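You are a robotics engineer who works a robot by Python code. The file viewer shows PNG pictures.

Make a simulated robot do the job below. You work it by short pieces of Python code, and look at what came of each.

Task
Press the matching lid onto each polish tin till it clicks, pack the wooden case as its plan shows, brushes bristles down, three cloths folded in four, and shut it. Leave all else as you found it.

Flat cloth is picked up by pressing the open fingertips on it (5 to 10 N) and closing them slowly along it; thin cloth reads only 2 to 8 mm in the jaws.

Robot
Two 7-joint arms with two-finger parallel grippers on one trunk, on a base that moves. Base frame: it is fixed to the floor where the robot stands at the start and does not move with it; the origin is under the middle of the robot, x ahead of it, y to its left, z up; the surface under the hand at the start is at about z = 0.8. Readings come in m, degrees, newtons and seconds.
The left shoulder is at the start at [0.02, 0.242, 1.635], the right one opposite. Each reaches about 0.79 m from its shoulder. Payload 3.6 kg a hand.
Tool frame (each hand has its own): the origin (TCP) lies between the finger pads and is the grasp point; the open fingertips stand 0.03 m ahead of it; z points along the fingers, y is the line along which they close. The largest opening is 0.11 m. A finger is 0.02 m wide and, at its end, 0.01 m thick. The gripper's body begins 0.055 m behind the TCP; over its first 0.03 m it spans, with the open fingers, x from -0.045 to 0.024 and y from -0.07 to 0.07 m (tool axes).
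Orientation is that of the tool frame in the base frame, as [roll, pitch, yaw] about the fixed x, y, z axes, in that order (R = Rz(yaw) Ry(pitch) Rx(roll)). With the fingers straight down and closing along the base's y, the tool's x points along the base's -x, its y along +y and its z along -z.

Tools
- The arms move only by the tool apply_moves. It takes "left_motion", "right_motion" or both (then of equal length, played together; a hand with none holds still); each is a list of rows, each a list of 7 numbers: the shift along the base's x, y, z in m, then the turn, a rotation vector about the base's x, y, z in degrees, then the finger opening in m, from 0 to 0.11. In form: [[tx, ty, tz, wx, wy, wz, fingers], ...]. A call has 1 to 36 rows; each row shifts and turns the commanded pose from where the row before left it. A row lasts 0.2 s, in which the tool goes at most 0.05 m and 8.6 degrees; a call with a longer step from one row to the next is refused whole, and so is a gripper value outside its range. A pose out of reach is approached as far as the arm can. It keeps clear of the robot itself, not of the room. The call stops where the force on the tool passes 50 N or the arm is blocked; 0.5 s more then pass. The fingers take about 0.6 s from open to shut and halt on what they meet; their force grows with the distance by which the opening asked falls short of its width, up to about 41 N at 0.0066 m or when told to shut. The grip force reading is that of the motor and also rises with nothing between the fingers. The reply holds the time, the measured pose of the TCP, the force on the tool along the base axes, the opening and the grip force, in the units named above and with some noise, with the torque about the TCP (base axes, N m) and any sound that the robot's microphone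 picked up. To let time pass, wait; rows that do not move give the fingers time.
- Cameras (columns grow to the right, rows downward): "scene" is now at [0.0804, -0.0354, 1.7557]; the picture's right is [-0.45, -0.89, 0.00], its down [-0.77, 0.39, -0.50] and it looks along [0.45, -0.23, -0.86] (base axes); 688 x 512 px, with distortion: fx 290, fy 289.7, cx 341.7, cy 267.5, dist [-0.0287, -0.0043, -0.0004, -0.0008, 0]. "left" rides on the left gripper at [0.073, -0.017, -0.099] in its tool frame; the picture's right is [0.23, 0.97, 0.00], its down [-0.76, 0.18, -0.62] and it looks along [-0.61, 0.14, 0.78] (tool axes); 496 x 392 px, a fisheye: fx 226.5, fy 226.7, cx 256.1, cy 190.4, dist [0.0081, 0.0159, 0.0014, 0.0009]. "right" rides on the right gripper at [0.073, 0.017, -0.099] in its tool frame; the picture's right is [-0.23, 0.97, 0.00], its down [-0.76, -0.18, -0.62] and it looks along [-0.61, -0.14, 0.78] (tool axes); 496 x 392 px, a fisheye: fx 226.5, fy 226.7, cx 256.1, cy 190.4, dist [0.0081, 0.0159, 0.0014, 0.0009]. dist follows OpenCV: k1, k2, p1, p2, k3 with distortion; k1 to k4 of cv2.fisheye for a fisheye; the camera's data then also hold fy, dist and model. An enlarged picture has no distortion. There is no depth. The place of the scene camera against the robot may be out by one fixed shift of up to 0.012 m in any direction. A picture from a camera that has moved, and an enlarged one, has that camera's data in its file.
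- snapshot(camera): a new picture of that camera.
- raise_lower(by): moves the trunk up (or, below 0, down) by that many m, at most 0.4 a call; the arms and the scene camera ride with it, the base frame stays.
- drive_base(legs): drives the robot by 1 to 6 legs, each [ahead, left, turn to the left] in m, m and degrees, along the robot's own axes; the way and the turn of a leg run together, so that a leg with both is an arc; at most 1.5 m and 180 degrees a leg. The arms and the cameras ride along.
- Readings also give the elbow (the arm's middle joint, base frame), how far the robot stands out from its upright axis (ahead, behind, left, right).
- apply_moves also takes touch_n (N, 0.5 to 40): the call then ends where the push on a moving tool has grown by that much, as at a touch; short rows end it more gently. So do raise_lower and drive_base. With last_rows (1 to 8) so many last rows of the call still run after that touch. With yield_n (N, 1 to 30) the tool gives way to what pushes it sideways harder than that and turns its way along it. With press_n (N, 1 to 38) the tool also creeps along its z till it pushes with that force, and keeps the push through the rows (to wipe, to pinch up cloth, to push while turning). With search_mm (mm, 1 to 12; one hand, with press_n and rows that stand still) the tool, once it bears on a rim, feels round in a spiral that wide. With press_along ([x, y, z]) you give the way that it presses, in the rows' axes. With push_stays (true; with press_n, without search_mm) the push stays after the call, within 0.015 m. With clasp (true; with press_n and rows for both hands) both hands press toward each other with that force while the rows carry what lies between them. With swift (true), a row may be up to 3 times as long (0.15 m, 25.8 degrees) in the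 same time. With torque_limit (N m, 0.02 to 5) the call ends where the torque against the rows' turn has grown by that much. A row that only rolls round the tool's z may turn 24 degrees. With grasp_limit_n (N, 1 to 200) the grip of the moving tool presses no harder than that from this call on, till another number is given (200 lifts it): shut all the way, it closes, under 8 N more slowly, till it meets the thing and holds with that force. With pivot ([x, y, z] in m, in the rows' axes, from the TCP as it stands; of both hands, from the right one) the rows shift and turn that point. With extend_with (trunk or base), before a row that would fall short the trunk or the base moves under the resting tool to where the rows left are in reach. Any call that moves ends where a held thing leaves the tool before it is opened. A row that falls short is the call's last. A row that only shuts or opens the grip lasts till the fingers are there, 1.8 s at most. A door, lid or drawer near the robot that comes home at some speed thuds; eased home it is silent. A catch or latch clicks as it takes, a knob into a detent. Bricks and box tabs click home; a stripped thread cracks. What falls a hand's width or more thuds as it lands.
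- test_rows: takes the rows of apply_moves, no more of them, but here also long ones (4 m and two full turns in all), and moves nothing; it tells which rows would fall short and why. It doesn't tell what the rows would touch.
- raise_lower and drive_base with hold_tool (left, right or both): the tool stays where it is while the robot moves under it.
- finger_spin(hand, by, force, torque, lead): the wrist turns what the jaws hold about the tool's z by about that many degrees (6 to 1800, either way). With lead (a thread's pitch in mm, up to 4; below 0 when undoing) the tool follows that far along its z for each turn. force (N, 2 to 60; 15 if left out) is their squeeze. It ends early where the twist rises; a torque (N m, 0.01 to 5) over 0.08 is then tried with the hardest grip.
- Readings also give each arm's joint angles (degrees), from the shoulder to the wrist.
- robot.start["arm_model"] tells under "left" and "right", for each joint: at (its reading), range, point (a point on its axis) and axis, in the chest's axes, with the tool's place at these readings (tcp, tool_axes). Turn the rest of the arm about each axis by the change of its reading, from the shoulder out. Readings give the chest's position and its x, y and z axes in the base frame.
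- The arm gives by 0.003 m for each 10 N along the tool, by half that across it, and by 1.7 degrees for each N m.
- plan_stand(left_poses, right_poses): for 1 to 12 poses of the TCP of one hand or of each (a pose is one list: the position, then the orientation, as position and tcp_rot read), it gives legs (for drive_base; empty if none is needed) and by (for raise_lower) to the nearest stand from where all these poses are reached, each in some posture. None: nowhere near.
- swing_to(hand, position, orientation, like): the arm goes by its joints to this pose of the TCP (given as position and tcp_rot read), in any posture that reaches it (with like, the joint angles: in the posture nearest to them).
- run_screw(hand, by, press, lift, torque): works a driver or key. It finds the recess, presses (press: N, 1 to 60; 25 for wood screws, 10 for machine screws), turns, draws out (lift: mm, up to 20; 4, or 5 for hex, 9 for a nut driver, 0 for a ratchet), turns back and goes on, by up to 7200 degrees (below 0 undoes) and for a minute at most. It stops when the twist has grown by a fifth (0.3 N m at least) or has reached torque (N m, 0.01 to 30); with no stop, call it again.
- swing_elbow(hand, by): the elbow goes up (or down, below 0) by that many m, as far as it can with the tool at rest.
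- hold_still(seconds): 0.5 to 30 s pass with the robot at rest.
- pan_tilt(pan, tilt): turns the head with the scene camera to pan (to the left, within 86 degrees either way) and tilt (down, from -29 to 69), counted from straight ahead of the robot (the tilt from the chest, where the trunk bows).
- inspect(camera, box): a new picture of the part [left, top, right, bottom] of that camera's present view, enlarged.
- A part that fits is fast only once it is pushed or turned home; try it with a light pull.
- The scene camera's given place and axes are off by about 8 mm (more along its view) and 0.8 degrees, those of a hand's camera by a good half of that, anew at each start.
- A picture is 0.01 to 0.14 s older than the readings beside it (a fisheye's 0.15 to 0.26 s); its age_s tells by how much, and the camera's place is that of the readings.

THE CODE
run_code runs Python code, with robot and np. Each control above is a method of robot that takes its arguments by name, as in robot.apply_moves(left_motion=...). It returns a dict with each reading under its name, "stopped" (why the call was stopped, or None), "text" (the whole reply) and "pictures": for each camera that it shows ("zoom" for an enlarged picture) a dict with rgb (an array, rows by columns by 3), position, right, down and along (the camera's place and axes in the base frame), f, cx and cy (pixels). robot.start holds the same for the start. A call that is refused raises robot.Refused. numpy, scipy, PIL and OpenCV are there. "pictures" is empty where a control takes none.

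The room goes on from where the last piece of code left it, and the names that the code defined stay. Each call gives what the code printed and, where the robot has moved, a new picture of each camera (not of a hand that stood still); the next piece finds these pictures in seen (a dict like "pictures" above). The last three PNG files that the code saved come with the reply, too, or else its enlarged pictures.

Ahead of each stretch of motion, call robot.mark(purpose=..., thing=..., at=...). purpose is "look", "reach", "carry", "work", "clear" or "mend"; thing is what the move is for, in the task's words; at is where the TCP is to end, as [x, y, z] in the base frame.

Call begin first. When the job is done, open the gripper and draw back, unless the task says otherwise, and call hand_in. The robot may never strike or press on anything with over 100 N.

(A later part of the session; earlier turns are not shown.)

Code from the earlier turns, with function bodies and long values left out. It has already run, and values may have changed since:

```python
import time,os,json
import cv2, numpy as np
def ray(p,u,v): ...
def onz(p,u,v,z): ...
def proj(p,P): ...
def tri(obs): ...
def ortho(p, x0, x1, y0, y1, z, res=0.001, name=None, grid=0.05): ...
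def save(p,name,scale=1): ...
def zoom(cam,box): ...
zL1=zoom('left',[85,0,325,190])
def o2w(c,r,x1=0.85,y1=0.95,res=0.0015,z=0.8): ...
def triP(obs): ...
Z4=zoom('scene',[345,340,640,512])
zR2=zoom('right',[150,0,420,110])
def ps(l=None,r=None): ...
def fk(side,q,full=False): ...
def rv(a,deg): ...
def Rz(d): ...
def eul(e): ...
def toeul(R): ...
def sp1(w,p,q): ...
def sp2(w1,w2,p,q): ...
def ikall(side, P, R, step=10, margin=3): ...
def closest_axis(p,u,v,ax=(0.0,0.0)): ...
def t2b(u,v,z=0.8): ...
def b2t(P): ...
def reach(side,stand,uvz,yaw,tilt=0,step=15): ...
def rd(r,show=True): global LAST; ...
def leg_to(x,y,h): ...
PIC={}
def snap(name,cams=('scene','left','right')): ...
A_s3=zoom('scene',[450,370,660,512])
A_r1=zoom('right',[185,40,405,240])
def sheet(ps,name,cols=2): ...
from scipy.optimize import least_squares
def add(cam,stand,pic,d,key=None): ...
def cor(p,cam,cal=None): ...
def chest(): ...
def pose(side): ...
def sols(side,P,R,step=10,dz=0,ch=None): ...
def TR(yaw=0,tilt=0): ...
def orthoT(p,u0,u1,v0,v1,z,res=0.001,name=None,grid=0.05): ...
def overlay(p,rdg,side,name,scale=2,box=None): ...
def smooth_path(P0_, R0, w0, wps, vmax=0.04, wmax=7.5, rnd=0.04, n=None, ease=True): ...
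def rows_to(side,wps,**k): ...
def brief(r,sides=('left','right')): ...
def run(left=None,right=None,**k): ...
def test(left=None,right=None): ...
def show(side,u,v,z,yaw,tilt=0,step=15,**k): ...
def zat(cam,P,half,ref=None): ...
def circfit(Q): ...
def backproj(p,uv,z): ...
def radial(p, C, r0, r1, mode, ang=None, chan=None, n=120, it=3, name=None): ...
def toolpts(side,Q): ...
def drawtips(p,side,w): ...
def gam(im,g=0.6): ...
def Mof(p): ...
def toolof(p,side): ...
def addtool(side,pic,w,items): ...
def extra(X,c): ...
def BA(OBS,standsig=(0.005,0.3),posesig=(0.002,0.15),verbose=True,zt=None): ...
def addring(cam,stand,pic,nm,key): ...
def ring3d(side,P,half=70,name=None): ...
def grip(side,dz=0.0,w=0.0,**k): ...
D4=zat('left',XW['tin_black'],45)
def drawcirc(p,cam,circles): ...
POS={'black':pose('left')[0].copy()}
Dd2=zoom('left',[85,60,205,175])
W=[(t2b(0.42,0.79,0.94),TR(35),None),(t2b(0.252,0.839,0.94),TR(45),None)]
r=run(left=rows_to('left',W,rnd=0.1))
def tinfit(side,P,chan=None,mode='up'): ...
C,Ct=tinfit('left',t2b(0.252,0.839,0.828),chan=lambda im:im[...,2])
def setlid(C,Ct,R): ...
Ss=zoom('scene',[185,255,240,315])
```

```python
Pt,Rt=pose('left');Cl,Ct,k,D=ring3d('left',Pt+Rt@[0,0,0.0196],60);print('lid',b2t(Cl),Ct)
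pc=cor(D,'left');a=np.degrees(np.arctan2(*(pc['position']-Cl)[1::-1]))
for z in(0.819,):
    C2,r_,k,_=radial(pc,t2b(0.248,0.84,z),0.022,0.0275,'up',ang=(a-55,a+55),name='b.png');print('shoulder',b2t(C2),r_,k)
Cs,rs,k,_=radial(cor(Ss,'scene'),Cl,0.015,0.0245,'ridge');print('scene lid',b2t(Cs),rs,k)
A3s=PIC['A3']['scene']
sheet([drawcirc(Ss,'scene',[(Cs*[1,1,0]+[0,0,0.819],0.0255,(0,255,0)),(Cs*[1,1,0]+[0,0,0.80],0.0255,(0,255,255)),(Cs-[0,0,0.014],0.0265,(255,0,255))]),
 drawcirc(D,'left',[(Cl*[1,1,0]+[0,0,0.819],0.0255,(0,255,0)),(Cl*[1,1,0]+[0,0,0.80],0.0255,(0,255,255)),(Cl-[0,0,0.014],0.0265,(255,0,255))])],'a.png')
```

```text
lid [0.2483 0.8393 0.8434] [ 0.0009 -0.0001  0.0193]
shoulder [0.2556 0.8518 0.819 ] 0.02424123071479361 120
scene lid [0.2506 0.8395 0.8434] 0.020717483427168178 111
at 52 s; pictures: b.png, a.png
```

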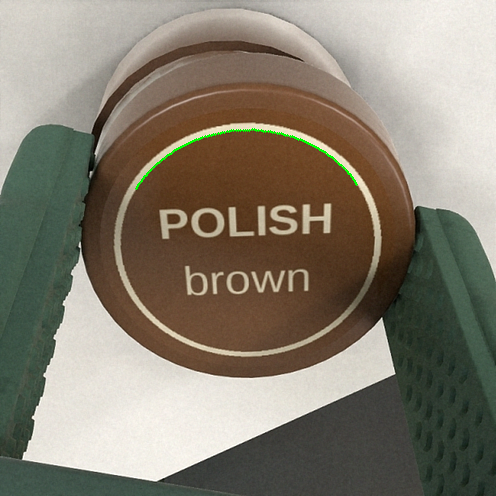

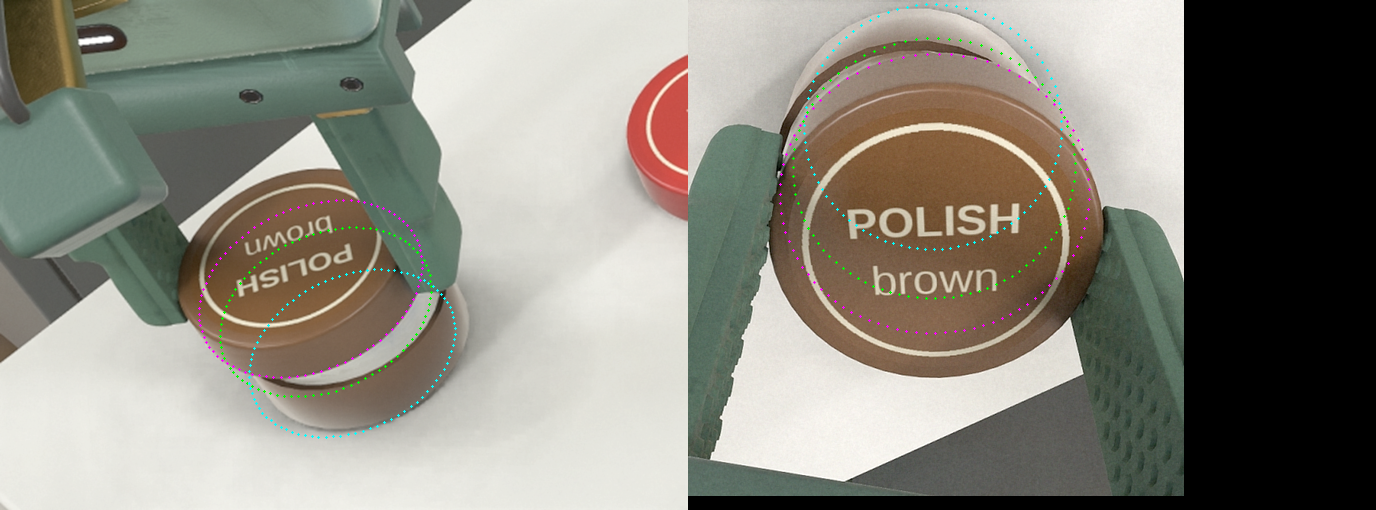

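```python
pc4=cor(D4,'left');a4=np.degrees(np.arctan2(*(pc4['position']-t2b(0.652,0.6226))[1::-1]))
for z in(0.817,0.819,0.821):
    C2,r_,k,_=radial(pc4,t2b(0.652,0.6226,z),0.0245,0.0275,'up',ang=(a4-85,a4+85),it=1);print('black shoulder',b2t(C2),r_,k)
def fixfit(Q,r):
    s=least_squares(lambda c:np.linalg.norm(Q[:,:2]-c,axis=1)-r,Q[:,:2].mean(0)*0+Cl[:2]);return s.x,np.abs(s.fun).max()
Q=backproj(pc,[(92,137),(105,107),(130,76),(170,51),(205,41),(245,40),(280,47),(305,59)],0.819);print(b2t([*circfit(Q)[0],0]),circfit(Q)[1],b2t([*fixfit(Q,0.026)[0],0]),fixfit(Q,0.026)[1])
Q=backproj(pc,[(98,103),(115,62),(150,29),(190,12),(230,8),(275,17),(315,42),(347,85)],0.80);print(b2t([*circfit(Q)[0],0]),circfit(Q)[1],b2t([*fixfit(Q,0.026)[0],0]),fixfit(Q,0.026)[1])
save(gam(D['rgb'][0:200,60:400],0.8),'a.png',3)
```

```text
black shoulder [0.6522 0.6228 0.817 ] 0.026004239470284917 120
black shoulder [0.6517 0.6224 0.819 ] 0.025778593265967757 120
black shoulder [0.6511 0.6221 0.821 ] 0.025535399863113064 120
[0.2509 0.8382 0.    ] 0.025817558945248557 [0.251  0.8384 0.    ] 6.857769201599334e-05
[0.2522 0.8384 0.    ] 0.02614584881836455 [0.2522 0.8382 0.    ] 0.00018319403027731648
at 52 s; pictures: a.png
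```

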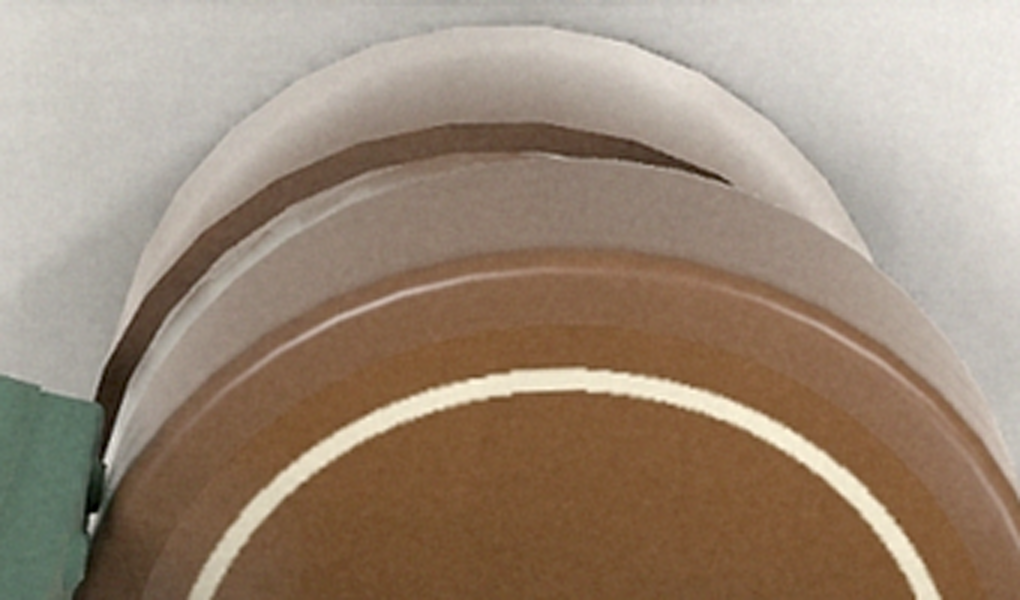

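```python
robot.mark(purpose='mend',thing='centre the brown lid on its tin',at=t2b(0.2523,0.8393,0.853).tolist())
d=t2b(0.003,-0.0013,0)
r=run(left=[[d[0]*.3,d[1]*.3,0.0015,0,0,0,0],[d[0]*.7,d[1]*.7,0,0,0,0,0],[0,0,-0.001,0,0,0,0]]+[[0,0,-0.002,0,0,0,0]]*8,touch_n=5)
```

```text
left uvz [0.2517 0.8394 0.8546] rpy [ 0.2  0.  45. ] F [0.2 0.  1.5] T [0.02 0.05 0.  ] w 0.0525 grip 41.0 
    q [98.0, 121.9, -130.1, 124.7, -134.4, 69.6, -132.2] elbow [0.018 0.907 1.202]
t 54.7 stopped: stopped in row 9 (left hand): the force on the tool changed by as much as was asked; the commanded pose now lies on the row's line, as far along as the tool got ["left joints allow a turn about the tool's z of: [50.0, -340.0]", "stopped in row 9 (left hand): the force on the tool changed by as much as was asked; the commanded pose now lies on the row's line, as far along as the tool got"]
at 55 s; pictures: scene, left
```

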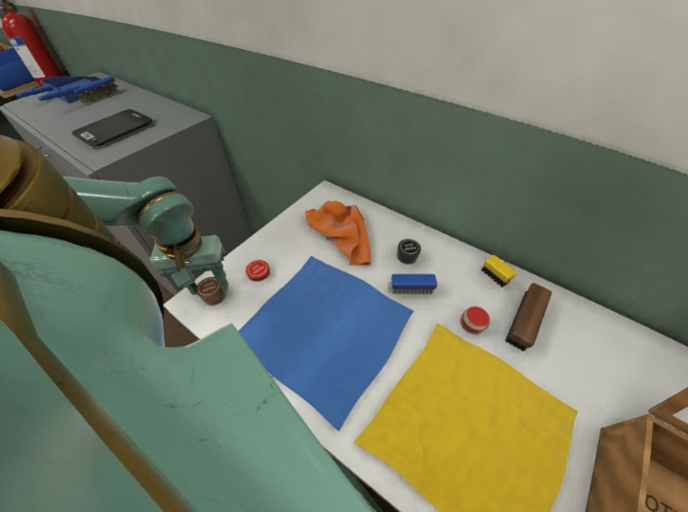

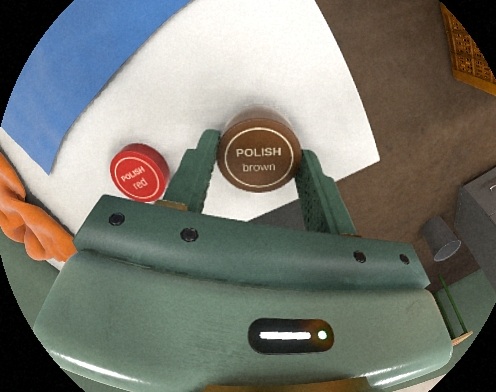

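```python
robot.mark(purpose='work',thing='press the brown lid onto its tin',at=t2b(0.2517,0.8394,0.853).tolist())
zc=pose('left')[0][2]
r=run(left=[[0,0,-0.0018,0,0,0,0]]*8,touch_n=35)
Ss=zoom('scene',[185,260,240,315])
```

```text
left uvz [0.2519 0.8392 0.8516] rpy [ 0.2  0.3 45.1] F [-2.1  3.2 36. ] T [0.15 0.16 0.08] w 0.0525 grip 40.3 
    q [90.5, 118.1, -127.5, 124.0, -131.9, 62.8, -126.7] elbow [0.036 0.913 1.22 ]
t 56.7 stopped: None ["left joints allow a turn about the tool's z of: [60.0, -340.0]", 'heard: snap']
at 57 s; pictures: scene, 176_zoom.png
```

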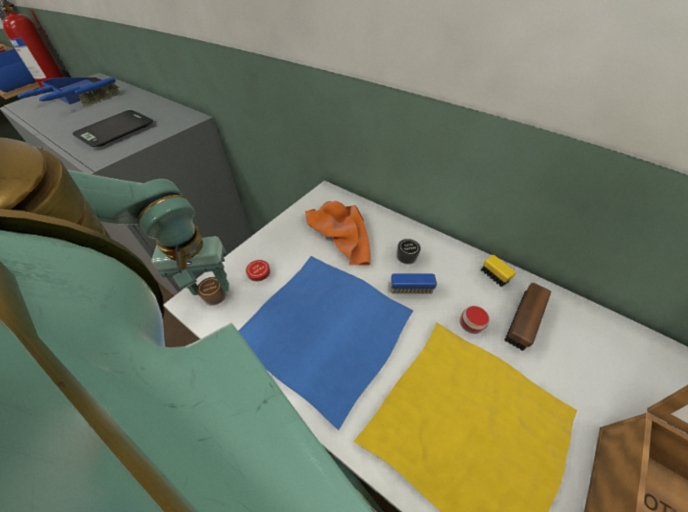

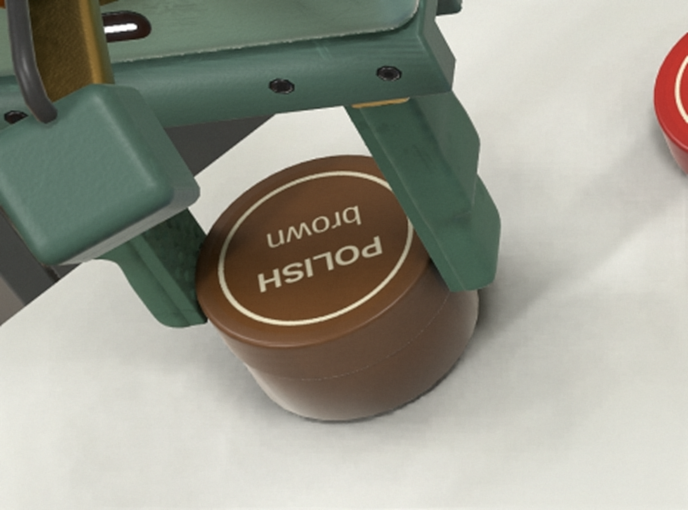

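```python
robot.mark(purpose='carry',thing='brown polish tin, lifted by its lid as a check',at=t2b(0.605,0.435,0.853).tolist())
rw=[[0,0,0.0114,0,0,0,0]]+rows_to('left',[(t2b(0.255,0.838,0.885),TR(45),None)],vmax=0.03)
W=[(t2b(0.255,0.838,0.91),TR(45),None),(t2b(0.45,0.66,0.92),TR(20),None),(t2b(0.605,0.435,0.915),TR(-5),None),(t2b(0.605,0.435,0.86),None,None)]
rw=[[0,0,0.0114,0,0,0,0]]+rows_to('left',W,rnd=0.025);test(left=rw)
r=run(left=rw)
time.sleep(0.3);Ss=zoom('scene',[400,240,520,345])
```

```text
TEST: every row is in reach
left uvz [0.6048 0.4353 0.8593] rpy [ 0.1 -0.3 -4.9] F [ 0.  -0.2 -0.6] T [0.03 0.01 0.01] w 0.0521 grip 40.3 
    q [83.8, 19.3, -102.8, 54.9, -113.6, 82.3, -159.7] elbow [0.407 0.619 1.152]
t 60.8 stopped: None ["left joints allow a turn about the tool's z of: [10.0, -350.0]"]
at 61 s; pictures: scene, left, 180_zoom.png
```

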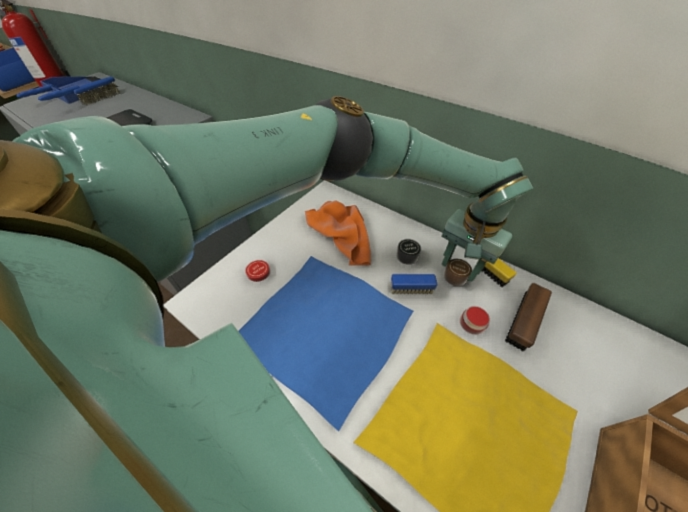

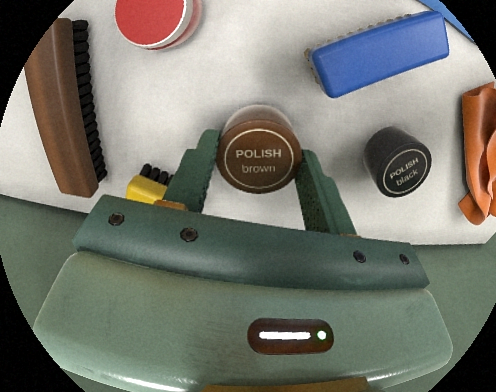

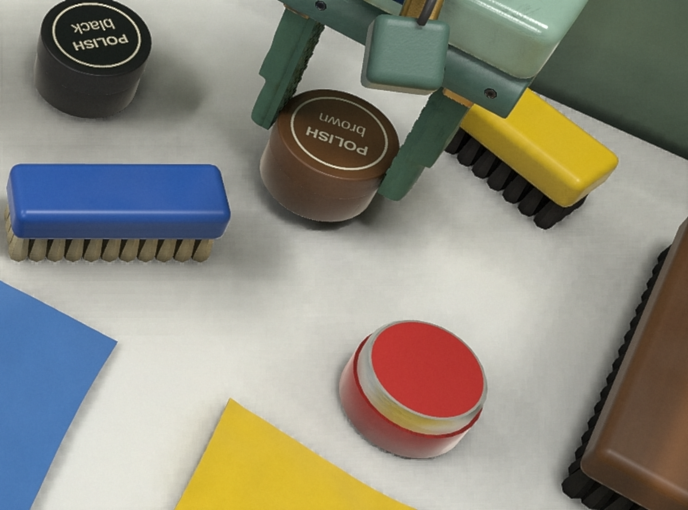

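```python
snap('A4');Hs=zoom('left',[295,0,460,110]);Hb=zoom('left',[15,10,120,205]);Hr=zoom('left',[105,0,205,60]);Ss4=Ss
r=run(left=[[0,0,-0.002,0,0,0,0]]*6,touch_n=2.5)
POS['brown']=pose('left')[0].copy()
robot.mark(purpose='clear',thing='brown polish tin',at=t2b(0.605,0.435,0.89).tolist())
r=run(left=[[0,0,0,0,0,0,0.066]])
robot.mark(purpose='reach',thing='red lid',at=t2b(0.3565,0.808,0.8315).tolist())
W=[(t2b(0.605,0.435,0.905),None,0.066),(t2b(0.48,0.65,0.915),TR(15),0.07),(t2b(0.3565,0.808,0.90),TR(35),0.07),(t2b(0.3565,0.808,0.862),None,None)]
r=run(left=rows_to('left',W,rnd=0.025))
time.sleep(0.6)
Cb,Ct,k,Db=ring3d('left',t2b(0.3565,0.808,0.8135),50);print('red lid',b2t(Cb),Ct,k)
```

```text
left uvz [0.6049 0.4357 0.8512] rpy [ 0.1 -0.3 -4.9] F [ 0.3 -0.6 -0.9] T [0.07 0.03 0.01] w 0.0521 grip 40.6 
    q [82.9, 18.8, -102.8, 53.6, -113.5, 81.5, -160.0] elbow [0.405 0.617 1.147]
t 62.6 stopped: stopped in row 6 (left hand): the force on the tool changed by as much as was asked; the commanded pose now lies on the row's line, as far along as the tool got ["left joints allow a turn about the tool's z of: [10.0, -350.0]", "stopped in row 6 (left hand): the force on the tool changed by as much as was asked; the commanded pose now lies on the row's line, as far along as the tool got"]
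left uvz [0.6052 0.4362 0.8513] rpy [ 0.1 -0.4 -4.9] F [ 0.4 -0.   0.2] T [0.01 0.05 0.01] w 0.0663 grip 0.0 
    q [82.9, 18.8, -102.8, 53.5, -113.5, 81.5, -160.1] elbow [0.405 0.617 1.147]
t 63.2 stopped: None ["left joints allow a turn about the tool's z of: [10.0, -350.0]"]
left uvz [0.356  0.8084 0.862 ] rpy [-0.2  0.2 34.6] F [ 0.4 -0.3  0.2] T [0.04 0.05 0.01] w 0.0693 grip 0.0 
    q [82.7, 98.6, -113.2, 116.2, -124.6, 66.3, -129.2] elbow [0.145 0.916 1.219]
t 66.6 stopped: None ["left joints allow a turn about the tool's z of: [40.0, -310.0]"]
red lid [0.3541 0.8084 0.8116] [0.0012 0.0009 0.0502] 120
at 67 s; pictures: scene, left, 186_zoom.png, 187_zoom.png, 192_zoom.png
```

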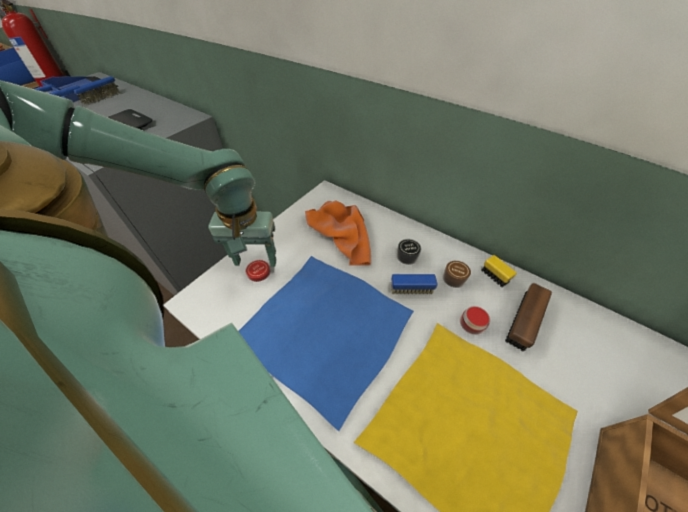

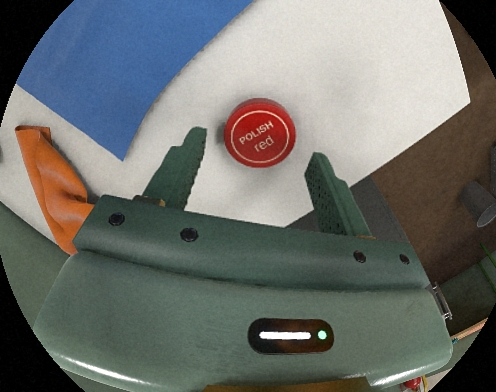

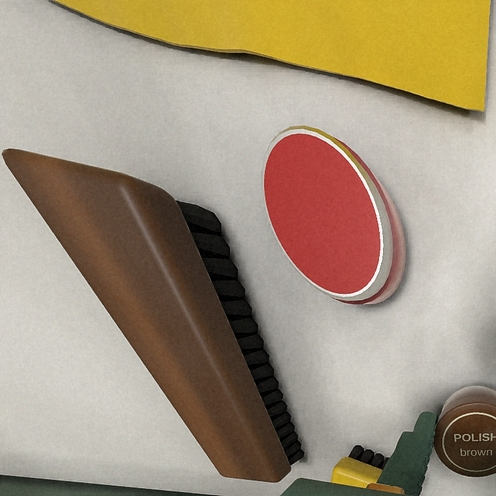

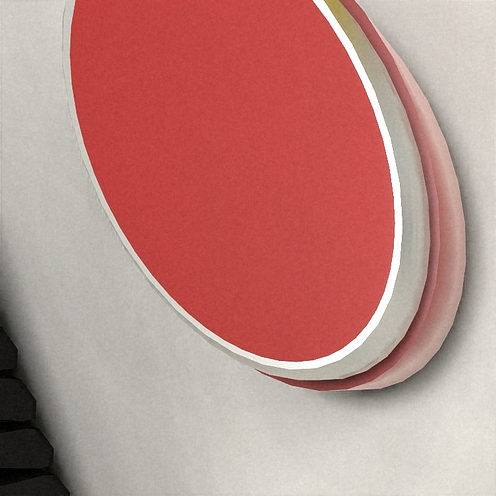

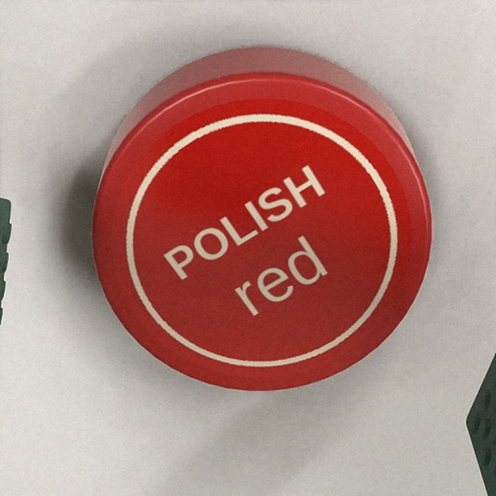

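```python
r=run(left=rows_to('left',[(t2b(0.3547,0.8083,0.8313),TR(35),None)],vmax=0.014))
r=grip('left')
robot.mark(purpose='carry',thing='red lid onto the red polish tin',at=t2b(0.5226,0.361,0.852).tolist())
W=[(t2b(0.3547,0.8083,0.90),None,None),(t2b(0.46,0.58,0.925),TR(5),None),(t2b(0.5226,0.361,0.925),TR(-15),None)]
r=run(left=rows_to('left',W,rnd=0.03))
time.sleep(0.6)
C,Ct=tinfit('left',t2b(0.5226,0.361,0.828),chan=lambda im:im[...,1])
```

```text
left uvz [0.3545 0.8076 0.8311] rpy [-0.2  0.1 35. ] F [ 0.2  0.2 -0.2] T [-0.03  0.01  0.  ] w 0.0693 grip 0.1 
    q [80.1, 94.6, -116.6, 112.8, -124.5, 59.1, -124.1] elbow [0.164 0.912 1.212]
t 67.7 stopped: None ["left joints allow a turn about the tool's z of: [40.0, -300.0]"]
left uvz [0.355  0.8082 0.8309] rpy [ 0.1 -0.4 35.2] F [ 0.  -0.2 -0.1] T [0.03 0.01 0.02] w 0.0528 grip 40.6 
    q [80.0, 94.7, -116.5, 112.2, -123.1, 58.8, -125.2] elbow [0.164 0.913 1.212]
t 68.7 stopped: None ["left joints allow a turn about the tool's z of: [40.0, -300.0]"]
left uvz [0.5224 0.3601 0.9254] rpy [ -0.2   0.3 -15.1] F [ 0.5 -0.3 -0.3] T [0.04 0.06 0.01] w 0.0528 grip 41.6 
    q [91.6, 19.2, -103.1, 79.8, -118.6, 88.9, -147.8] elbow [0.414 0.617 1.193]
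t 72.1 stopped: None ["left joints allow a turn about the tool's z of: [20.0, -340.0]"]
lid in hand [ 0.0004 -0.0003  0.0174] 120
tin [0.5221 0.3558 0.828 ] 0.022115458322949706 120
by size [0.5215 0.3558 0.8294]
at 72 s; pictures: scene, left, a.png
```

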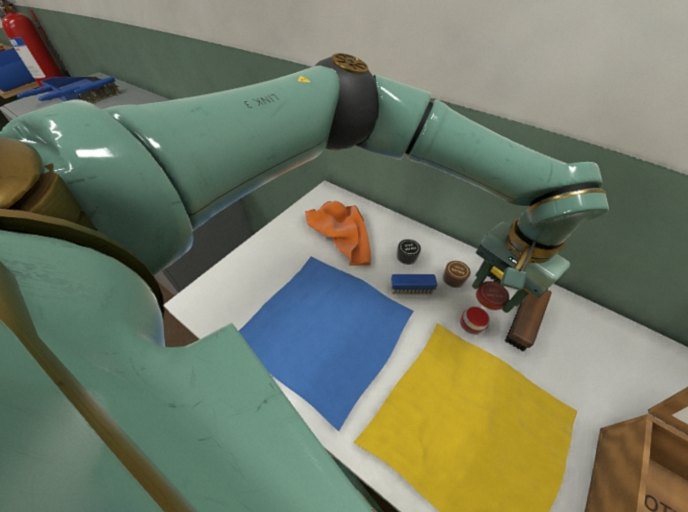

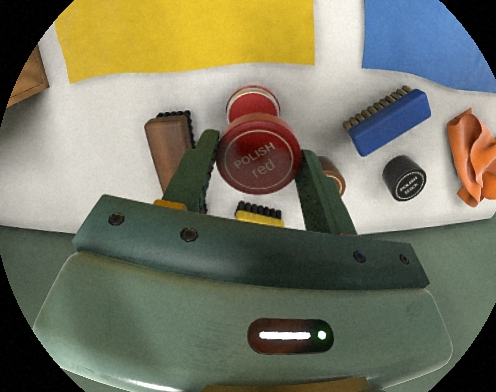

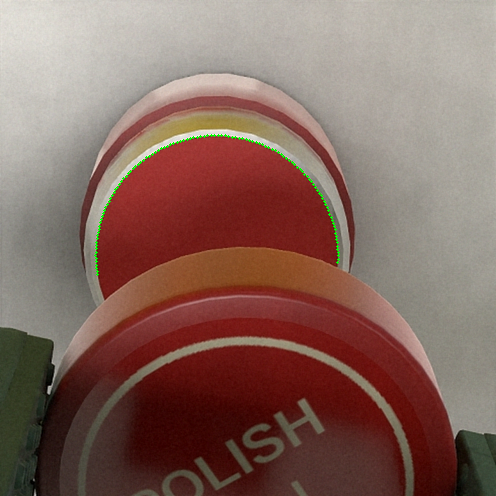

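```python
T=C-TR(-15)@np.array([Ct[0],Ct[1],0])
r=run(left=rows_to('left',[([T[0],T[1],0.895],TR(-15),None),([T[0],T[1],0.868],None,None)],vmax=0.025))
time.sleep(0.6)
Pt,Rt=pose('left');Cl,Ct,k,D=ring3d('left',Pt+Rt@[0,0,0.0174],65);print('lid',b2t(Cl),Ct)
D=zat('left',Pt+Rt@[0.012,0,0.04],48);pc=cor(D,'left')
Ss=zoom('scene',[445,285,505,345])
Cs,rs,k,_=radial(cor(Ss,'scene'),Cl,0.015,0.0245,'ridge');print('scene lid',b2t(Cs),rs,k)
sheet([drawcirc(Ss,'scene',[(Cs*[1,1,0]+[0,0,0.8185],0.026,(0,255,0)),(Cs*[1,1,0]+[0,0,0.80],0.026,(0,255,255))]),
 drawcirc(D,'left',[(Cl*[1,1,0]+[0,0,0.8185],0.026,(0,255,0)),(Cl*[1,1,0]+[0,0,0.80],0.026,(0,255,255))])],'a.png')
```

```text
left uvz [0.5225 0.3561 0.868 ] rpy [  0.3  -0.1 -15.1] F [ 0.1 -0.1  0.1] T [-0.01  0.03  0.  ] w 0.0528 grip 40.2 
    q [85.2, 16.4, -104.2, 73.4, -119.6, 83.1, -147.9] elbow [0.408 0.603 1.158]
t 73.3 stopped: None ["left joints allow a turn about the tool's z of: [30.0, -340.0]"]
lid [0.5222 0.3555 0.8501] [ 0.0003 -0.0002  0.0176]
scene lid [0.5234 0.3566 0.8501] 0.020722713964694706 104
at 73 s; pictures: scene, left, a.png
```

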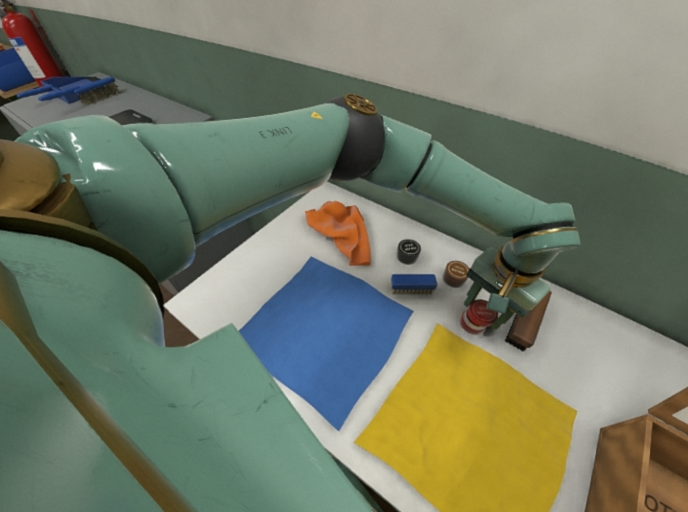

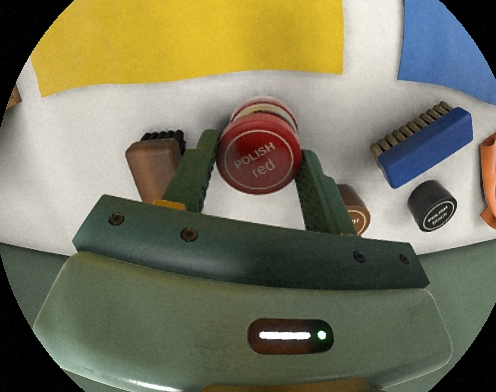

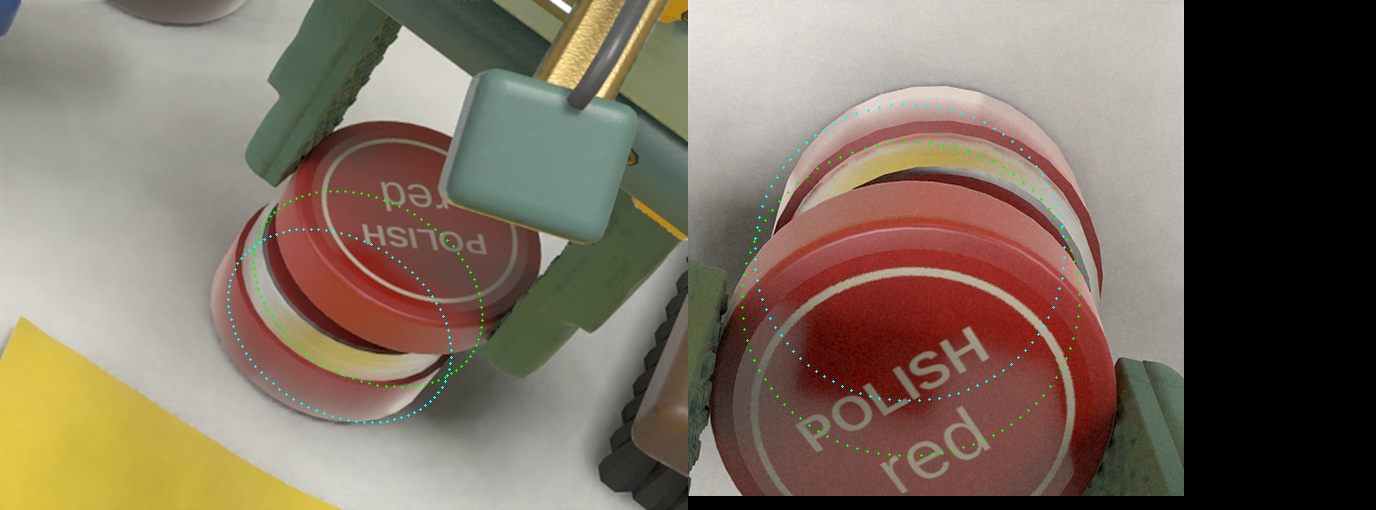

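```python
def still(t=0.5):
    r=robot.hold_still(seconds=t);rd(r,False);return r
still()
Pt,Rt=pose('left');Cl,Ct,k,D=ring3d('left',Pt+Rt@[0,0,0.0174],65);print('lid',b2t(Cl),Ct)
D=zat('left',Pt+Rt@[0.012,0,0.04],48);pc=cor(D,'left');a=np.degrees(np.arctan2(*(pc['position']-Cl)[1::-1]))
C2,r_,k,E=radial(pc,t2b(0.521,0.360,0.8185),0.0245,0.028,'up',ang=(a-60,a+45),chan=lambda im:im[...,1],it=1,name='a.png');print('shoulder',b2t(C2),r_,k,b2t([*fixfit(E,0.0259)[0],0]))
```

```text
lid [0.5221 0.3556 0.8503] [ 0.0003 -0.0002  0.0176]
shoulder [0.5198 0.3592 0.8185] 0.025971261928325544 120 [0.5197 0.3592 0.    ]
at 74 s; pictures: scene, a.png
```

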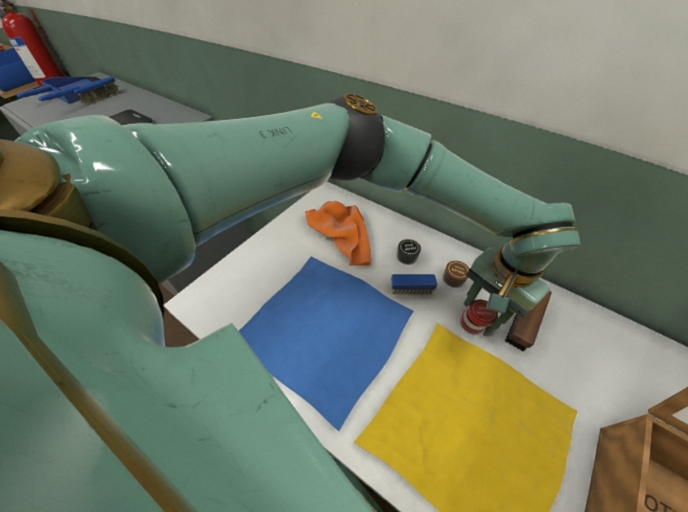

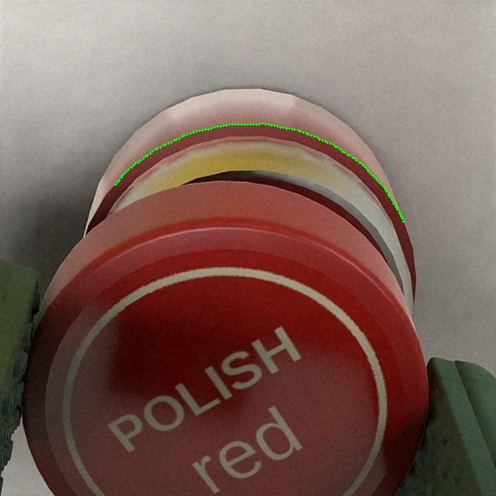

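```python
d=t2b(-0.0023,0.0036,0)
r=run(left=[[d[0]*.6,d[1]*.6,-0.002,0,0,0,0],[d[0]*.4,d[1]*.4,-0.003,0,0,0,0]]+[[0,0,-0.0025,0,0,0,0]]*8,touch_n=5)
zc=pose('left')[0][2]
if zc<0.8545:
    robot.mark(purpose='work',thing='press the red lid onto its tin',at=t2b(0.520,0.3595,0.85).tolist())
    r=run(left=[[0,0,-0.0018,0,0,0,0]]*8,touch_n=35)
Ss=zoom('scene',[445,285,505,345])
```

```text
left uvz [0.5212 0.36   0.8522] rpy [  0.3  -0.1 -15.1] F [0.3 0.2 1.7] T [0.02 0.1  0.01] w 0.0528 grip 41.2 
    q [83.5, 16.4, -104.7, 72.3, -119.9, 81.4, -147.8] elbow [0.406 0.604 1.149]
t 76.1 stopped: stopped in row 9 (left hand): the force on the tool changed by as much as was asked; the commanded pose now lies on the row's line, as far along as the tool got ["left joints allow a turn about the tool's z of: [30.0, -340.0]", "stopped in row 9 (left hand): the force on the tool changed by as much as was asked; the commanded pose now lies on the row's line, as far along as the tool got"]
left uvz [0.5209 0.3601 0.851 ] rpy [  0.3   0.1 -15.1] F [-1.4  3.7 30.2] T [ 0.16  0.17 -0.01] w 0.0528 grip 40.4 
    q [83.2, 16.1, -104.8, 71.6, -119.8, 81.0, -147.9] elbow [0.405 0.603 1.148]
t 78.0 stopped: None ["left joints allow a turn about the tool's z of: [30.0, -340.0]", 'heard: snap']
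at 78 s; pictures: scene, left, 217_zoom.png
```

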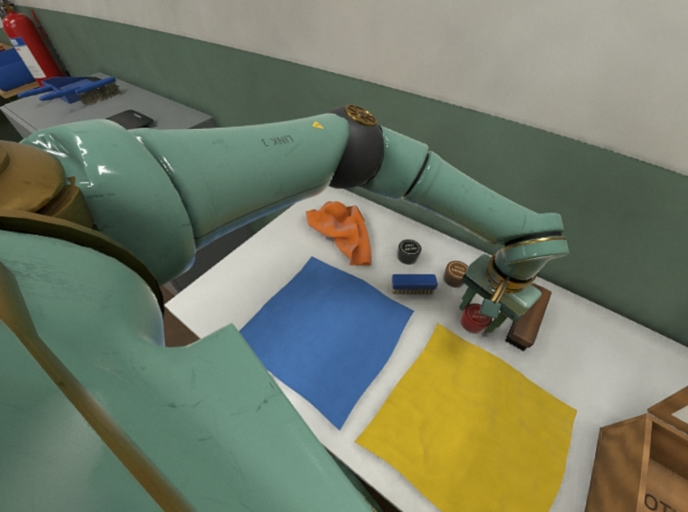

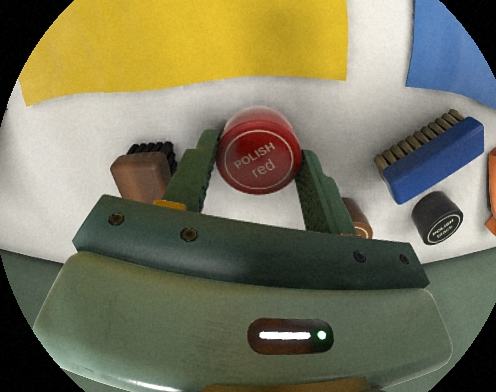

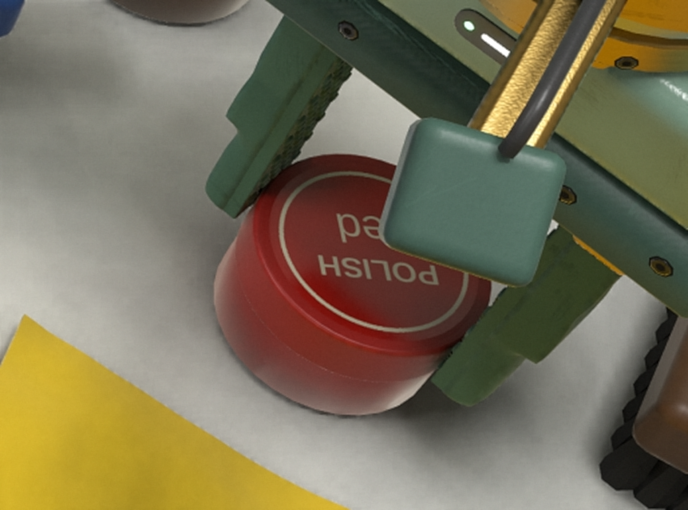

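```python
def onv(p,u,v,vv):
    d=b2t(ray(p,u,v));o=b2t(p['position']);return o+d*(vv-o[1])/d[1]
pc=cor(PIC['L1']['scene'],'scene');print(onv(pc,558,328,0.1055),onv(pc,672,193,0.1055),onv(pc,527,357,0.1055))
robot.mark(purpose='clear',thing='red polish tin',at=t2b(0.42,0.52,0.97).tolist())
POS['red']=pose('left')[0].copy()
r=run(left=[[0,0,0.0125,0,0,0,0],[0,0,0,0,0,0,0.066]])
r=run(left=rows_to('left',[(t2b(0.521,0.36,0.91),None,0.066),(t2b(0.42,0.52,0.96),TR(-5),0.05)],rnd=0.03))
```

```text
[0.47   0.1055 0.8947] [0.5181 0.1055 1.1369] [0.461  0.1055 0.7899]
left uvz [0.52   0.3599 0.8502] rpy [ -0.1  -0.3 -15.1] F [ 0.3  0.2 -0.1] T [-0.02  0.05  0.  ] w 0.0657 grip 0.0 
    q [83.5, 16.1, -105.1, 72.2, -119.9, 81.4, -147.5] elbow [0.406 0.603 1.149]
t 79.0 stopped: None ["left joints allow a turn about the tool's z of: [30.0, -340.0]"]
left uvz [0.4203 0.5201 0.9595] rpy [ 0.3  0.  -4.8] F [ 0.3 -0.4  0. ] T [0.04 0.04 0.  ] w 0.0508 grip 0.1 
    q [98.3, 53.8, -107.5, 123.2, -124.7, 90.3, -129.3] elbow [0.353 0.793 1.224]
t 81.2 stopped: None ["left joints allow a turn about the tool's z of: [50.0, -330.0]"]
at 81 s; pictures: scene, left
```

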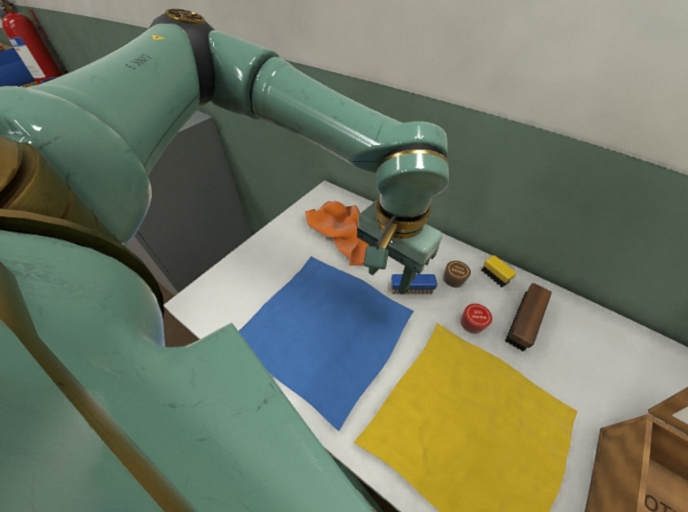

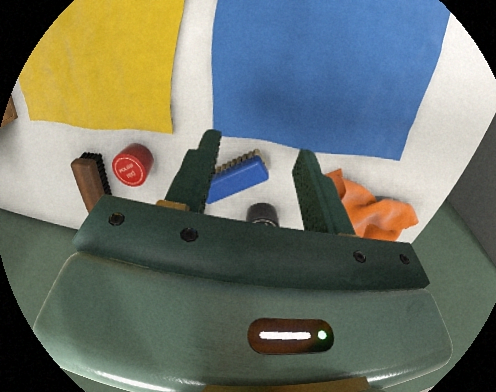

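```python
Rc1=zoom('right',[30,85,200,245]);Rc2=zoom('right',[120,0,360,250])
ims=[orthoT(cor(p,c),0.18,0.52,-0.36,0.14,0.83,0.0007,None,0.05) for p,c in((Rc1,'right'),(zR2,'right'),(zL1,'left'),(Z4,'scene'),(A_s3,'scene'),(A_r1,'right'))]
sheet(ims,'a.png');sheet([Rc1,Rc2],'b.png')
```

```text
at 81 s; pictures: a.png, b.png
```

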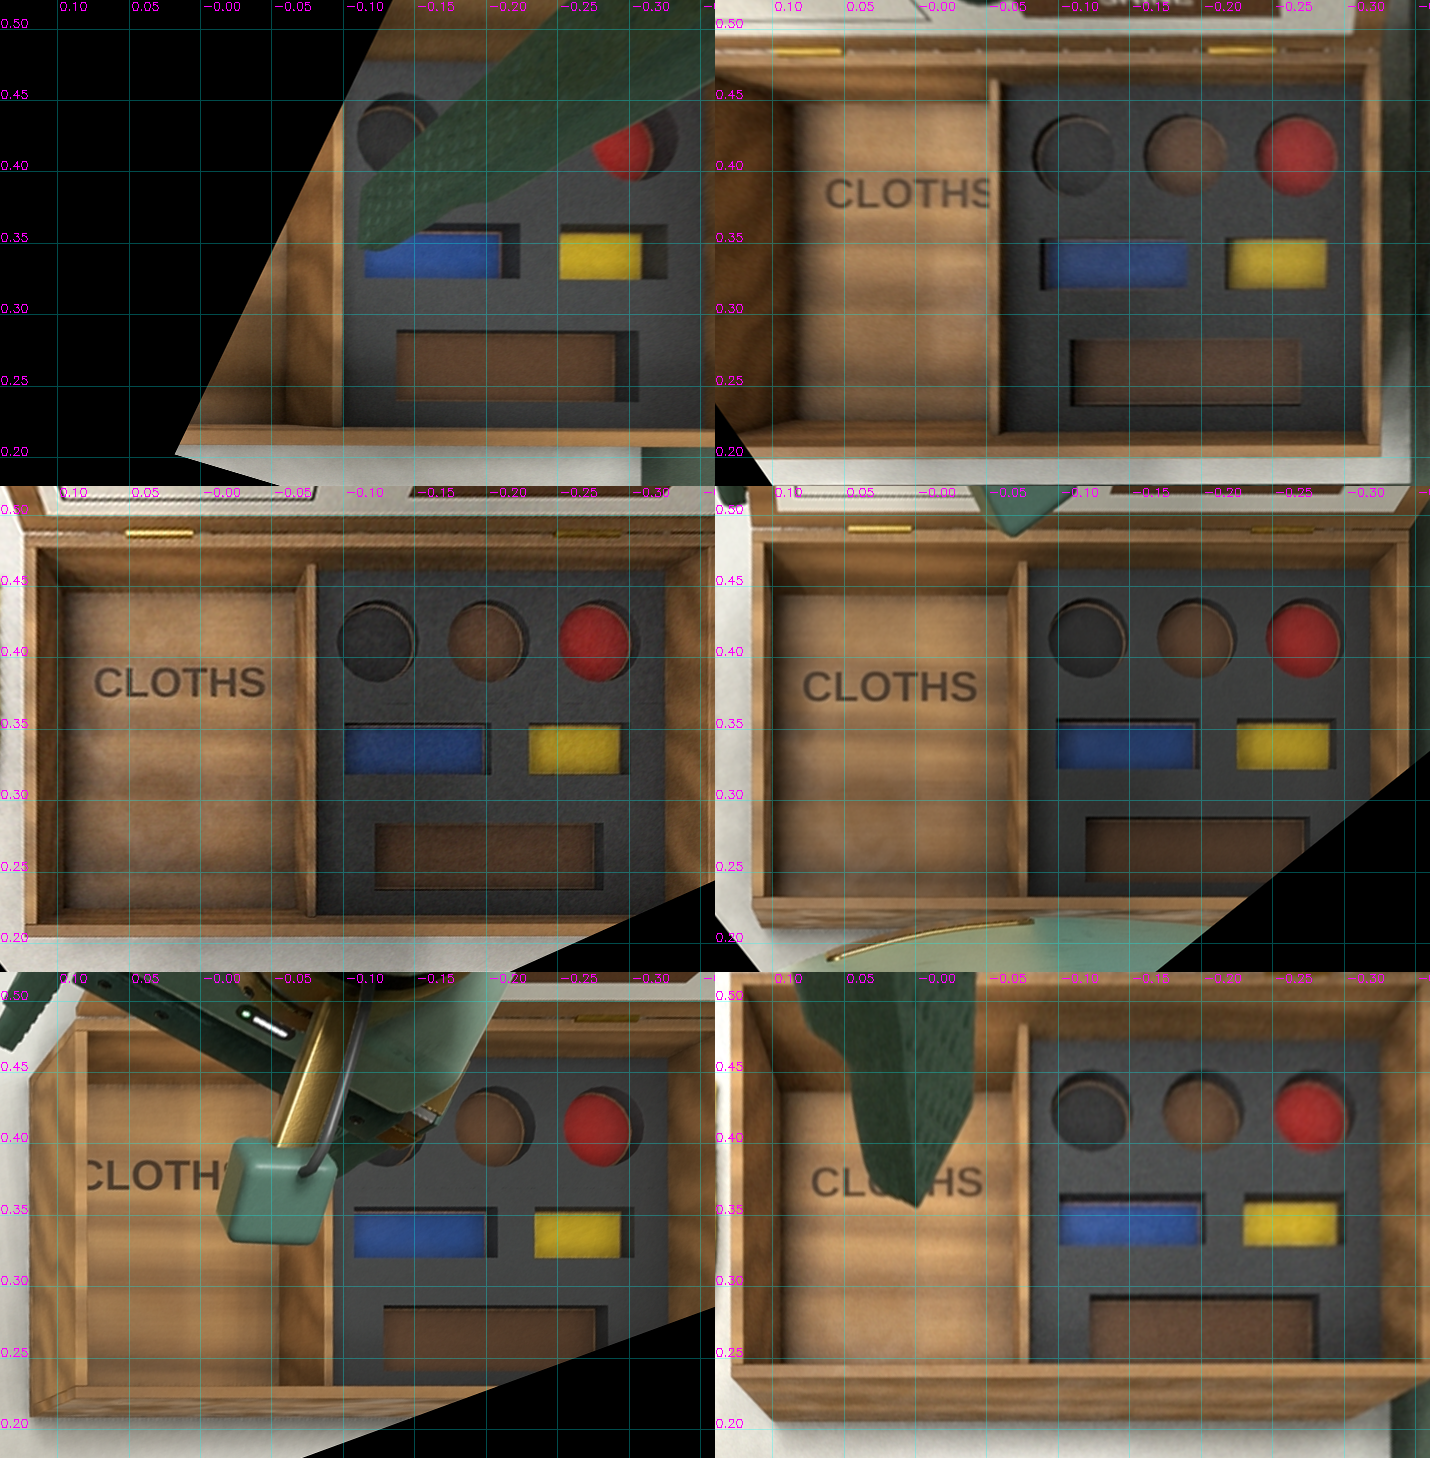

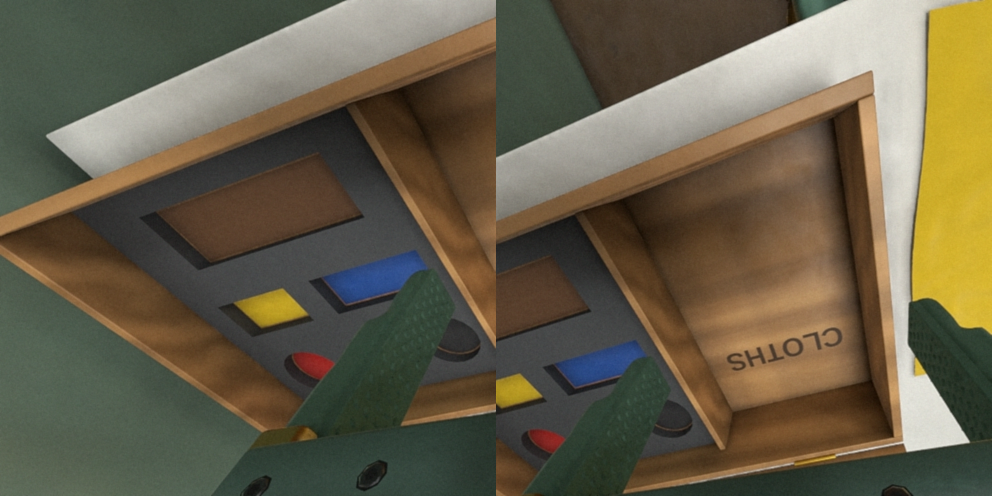

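```python
tiles=[(Rc1,'right'),(zR2,'right'),(zL1,'left'),(Z4,'scene'),(A_s3,'scene'),(A_r1,'right')]
def tl(c,r):
    k=(r//486)*2+c//715;p,cam=tiles[k];return b2t(cor(p,cam)['position']),np.array([0.52-(r%486)*0.0007,0.14-(c%715)*0.0007,0.83])
Q={'shine FL':[(397,330),(1070,339),(375,823),(1086,817),(384,1305),(1090,1294)],'shine FR':[(639,331),(1301,339),(604,823),(1310,817),(608,1305),(1319,1294)],
'shine NL':[(397,401),(1070,406),(375,890)],'shine NR':[(639,402),(1301,405),(604,890)],
'daub FL':[(560,224),(1226,239),(529,723),(1237,718),(535,1207),(1244,1193)],'daub NR':[(667,279),(1327,290),(630,774),(1336,769),(634,1258),(1345,1246)],
'suede FR':[(520,223),(1188,239),(491,723),(1200,718),(497,1207)],'suede NL':[(364,278),(1040,290),(345,774),(1056,769),(354,1258)],
'black':[(1073,155),(378,641),(1089,638),(1091,1111)],'brown':[(1185,155),(489,641),(1197,638),(496,1126),(1203,1111)],'red':[(1296,156),(600,641),(1306,638),(603,1126),(1315,1111)],
'div far':[(995,80),(312,564),(1023,562),(1025,1024)],'rim FL in':[(37,547),(764,542),(87,1030),(742,983)],'rim NL in':[(37,925),(764,897),(87,1385),(742,1362)],'floor FL':[(795,101),(65,591),(773,595),(780,1092)],
'rim FR in':[(1368,65),(1397,543)],'daub floor FR':[(641,233),(1327,241),(620,728),(1329,725),(621,1213),(1337,1202)]}
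CASE={}
for k,v in Q.items():
    X,e=triP([tl(*q) for q in v]);CASE[k]=X;print(k,X,(e*1000).round(1))
sheet([Hs,Dd2,Hb,Ss4],'a.png')
```

```text
shine FL [ 0.2834 -0.1167  0.855 ] [2.3 1.  0.6 1.6 2.5 1.4]
shine FR [ 0.2832 -0.2694  0.8551] [2.3 1.6 0.7 1.8 2.5 1. ]
shine NL [ 0.2393 -0.117   0.8571] [1.1 0.8 0.9]
shine NR [ 0.2393 -0.2701  0.8562] [1.7 1.4 1.2]
daub FL [ 0.3502 -0.2195  0.8553] [2.1 1.4 0.5 1.7 2.6 0.9]
daub NR [ 0.3157 -0.2868  0.8552] [2.3 1.7 0.9 1.6 2.6 0.9]
suede FR [ 0.3503 -0.194   0.855 ] [2.6 1.4 0.3 1.3 2.7]
suede NL [ 0.316  -0.0962  0.8544] [2.4 1.  0.8 1.5 2.6]
black [ 0.4061 -0.1184  0.8536] [1.  0.7 1.2 0.6]
brown [ 0.406  -0.1928  0.8527] [1.3 0.7 1.6 1.6 1.3]
red [ 0.4059 -0.2671  0.8525] [0.8 0.8 1.3 1.9 1.9]
div far [ 0.4525 -0.0723  0.8676] [0.7 0.5 2.  1.4]
rim FL in [0.4527 0.1012 0.8963] [1.2 0.6 1.5 1.5]
rim NL in [0.222  0.1012 0.8965] [1.5 0.6 1.4 1.7]
floor FL [0.4542 0.1003 0.8053] [1.5 1.4 1.1 0.5]
rim FR in [ 0.4561 -0.3126  0.8881] [0.6 0.6]
daub floor FR [ 0.3493 -0.2864  0.8443] [1.6 2.  0.7 1.9 2.6 1.8]
at 81 s; pictures: a.png
```

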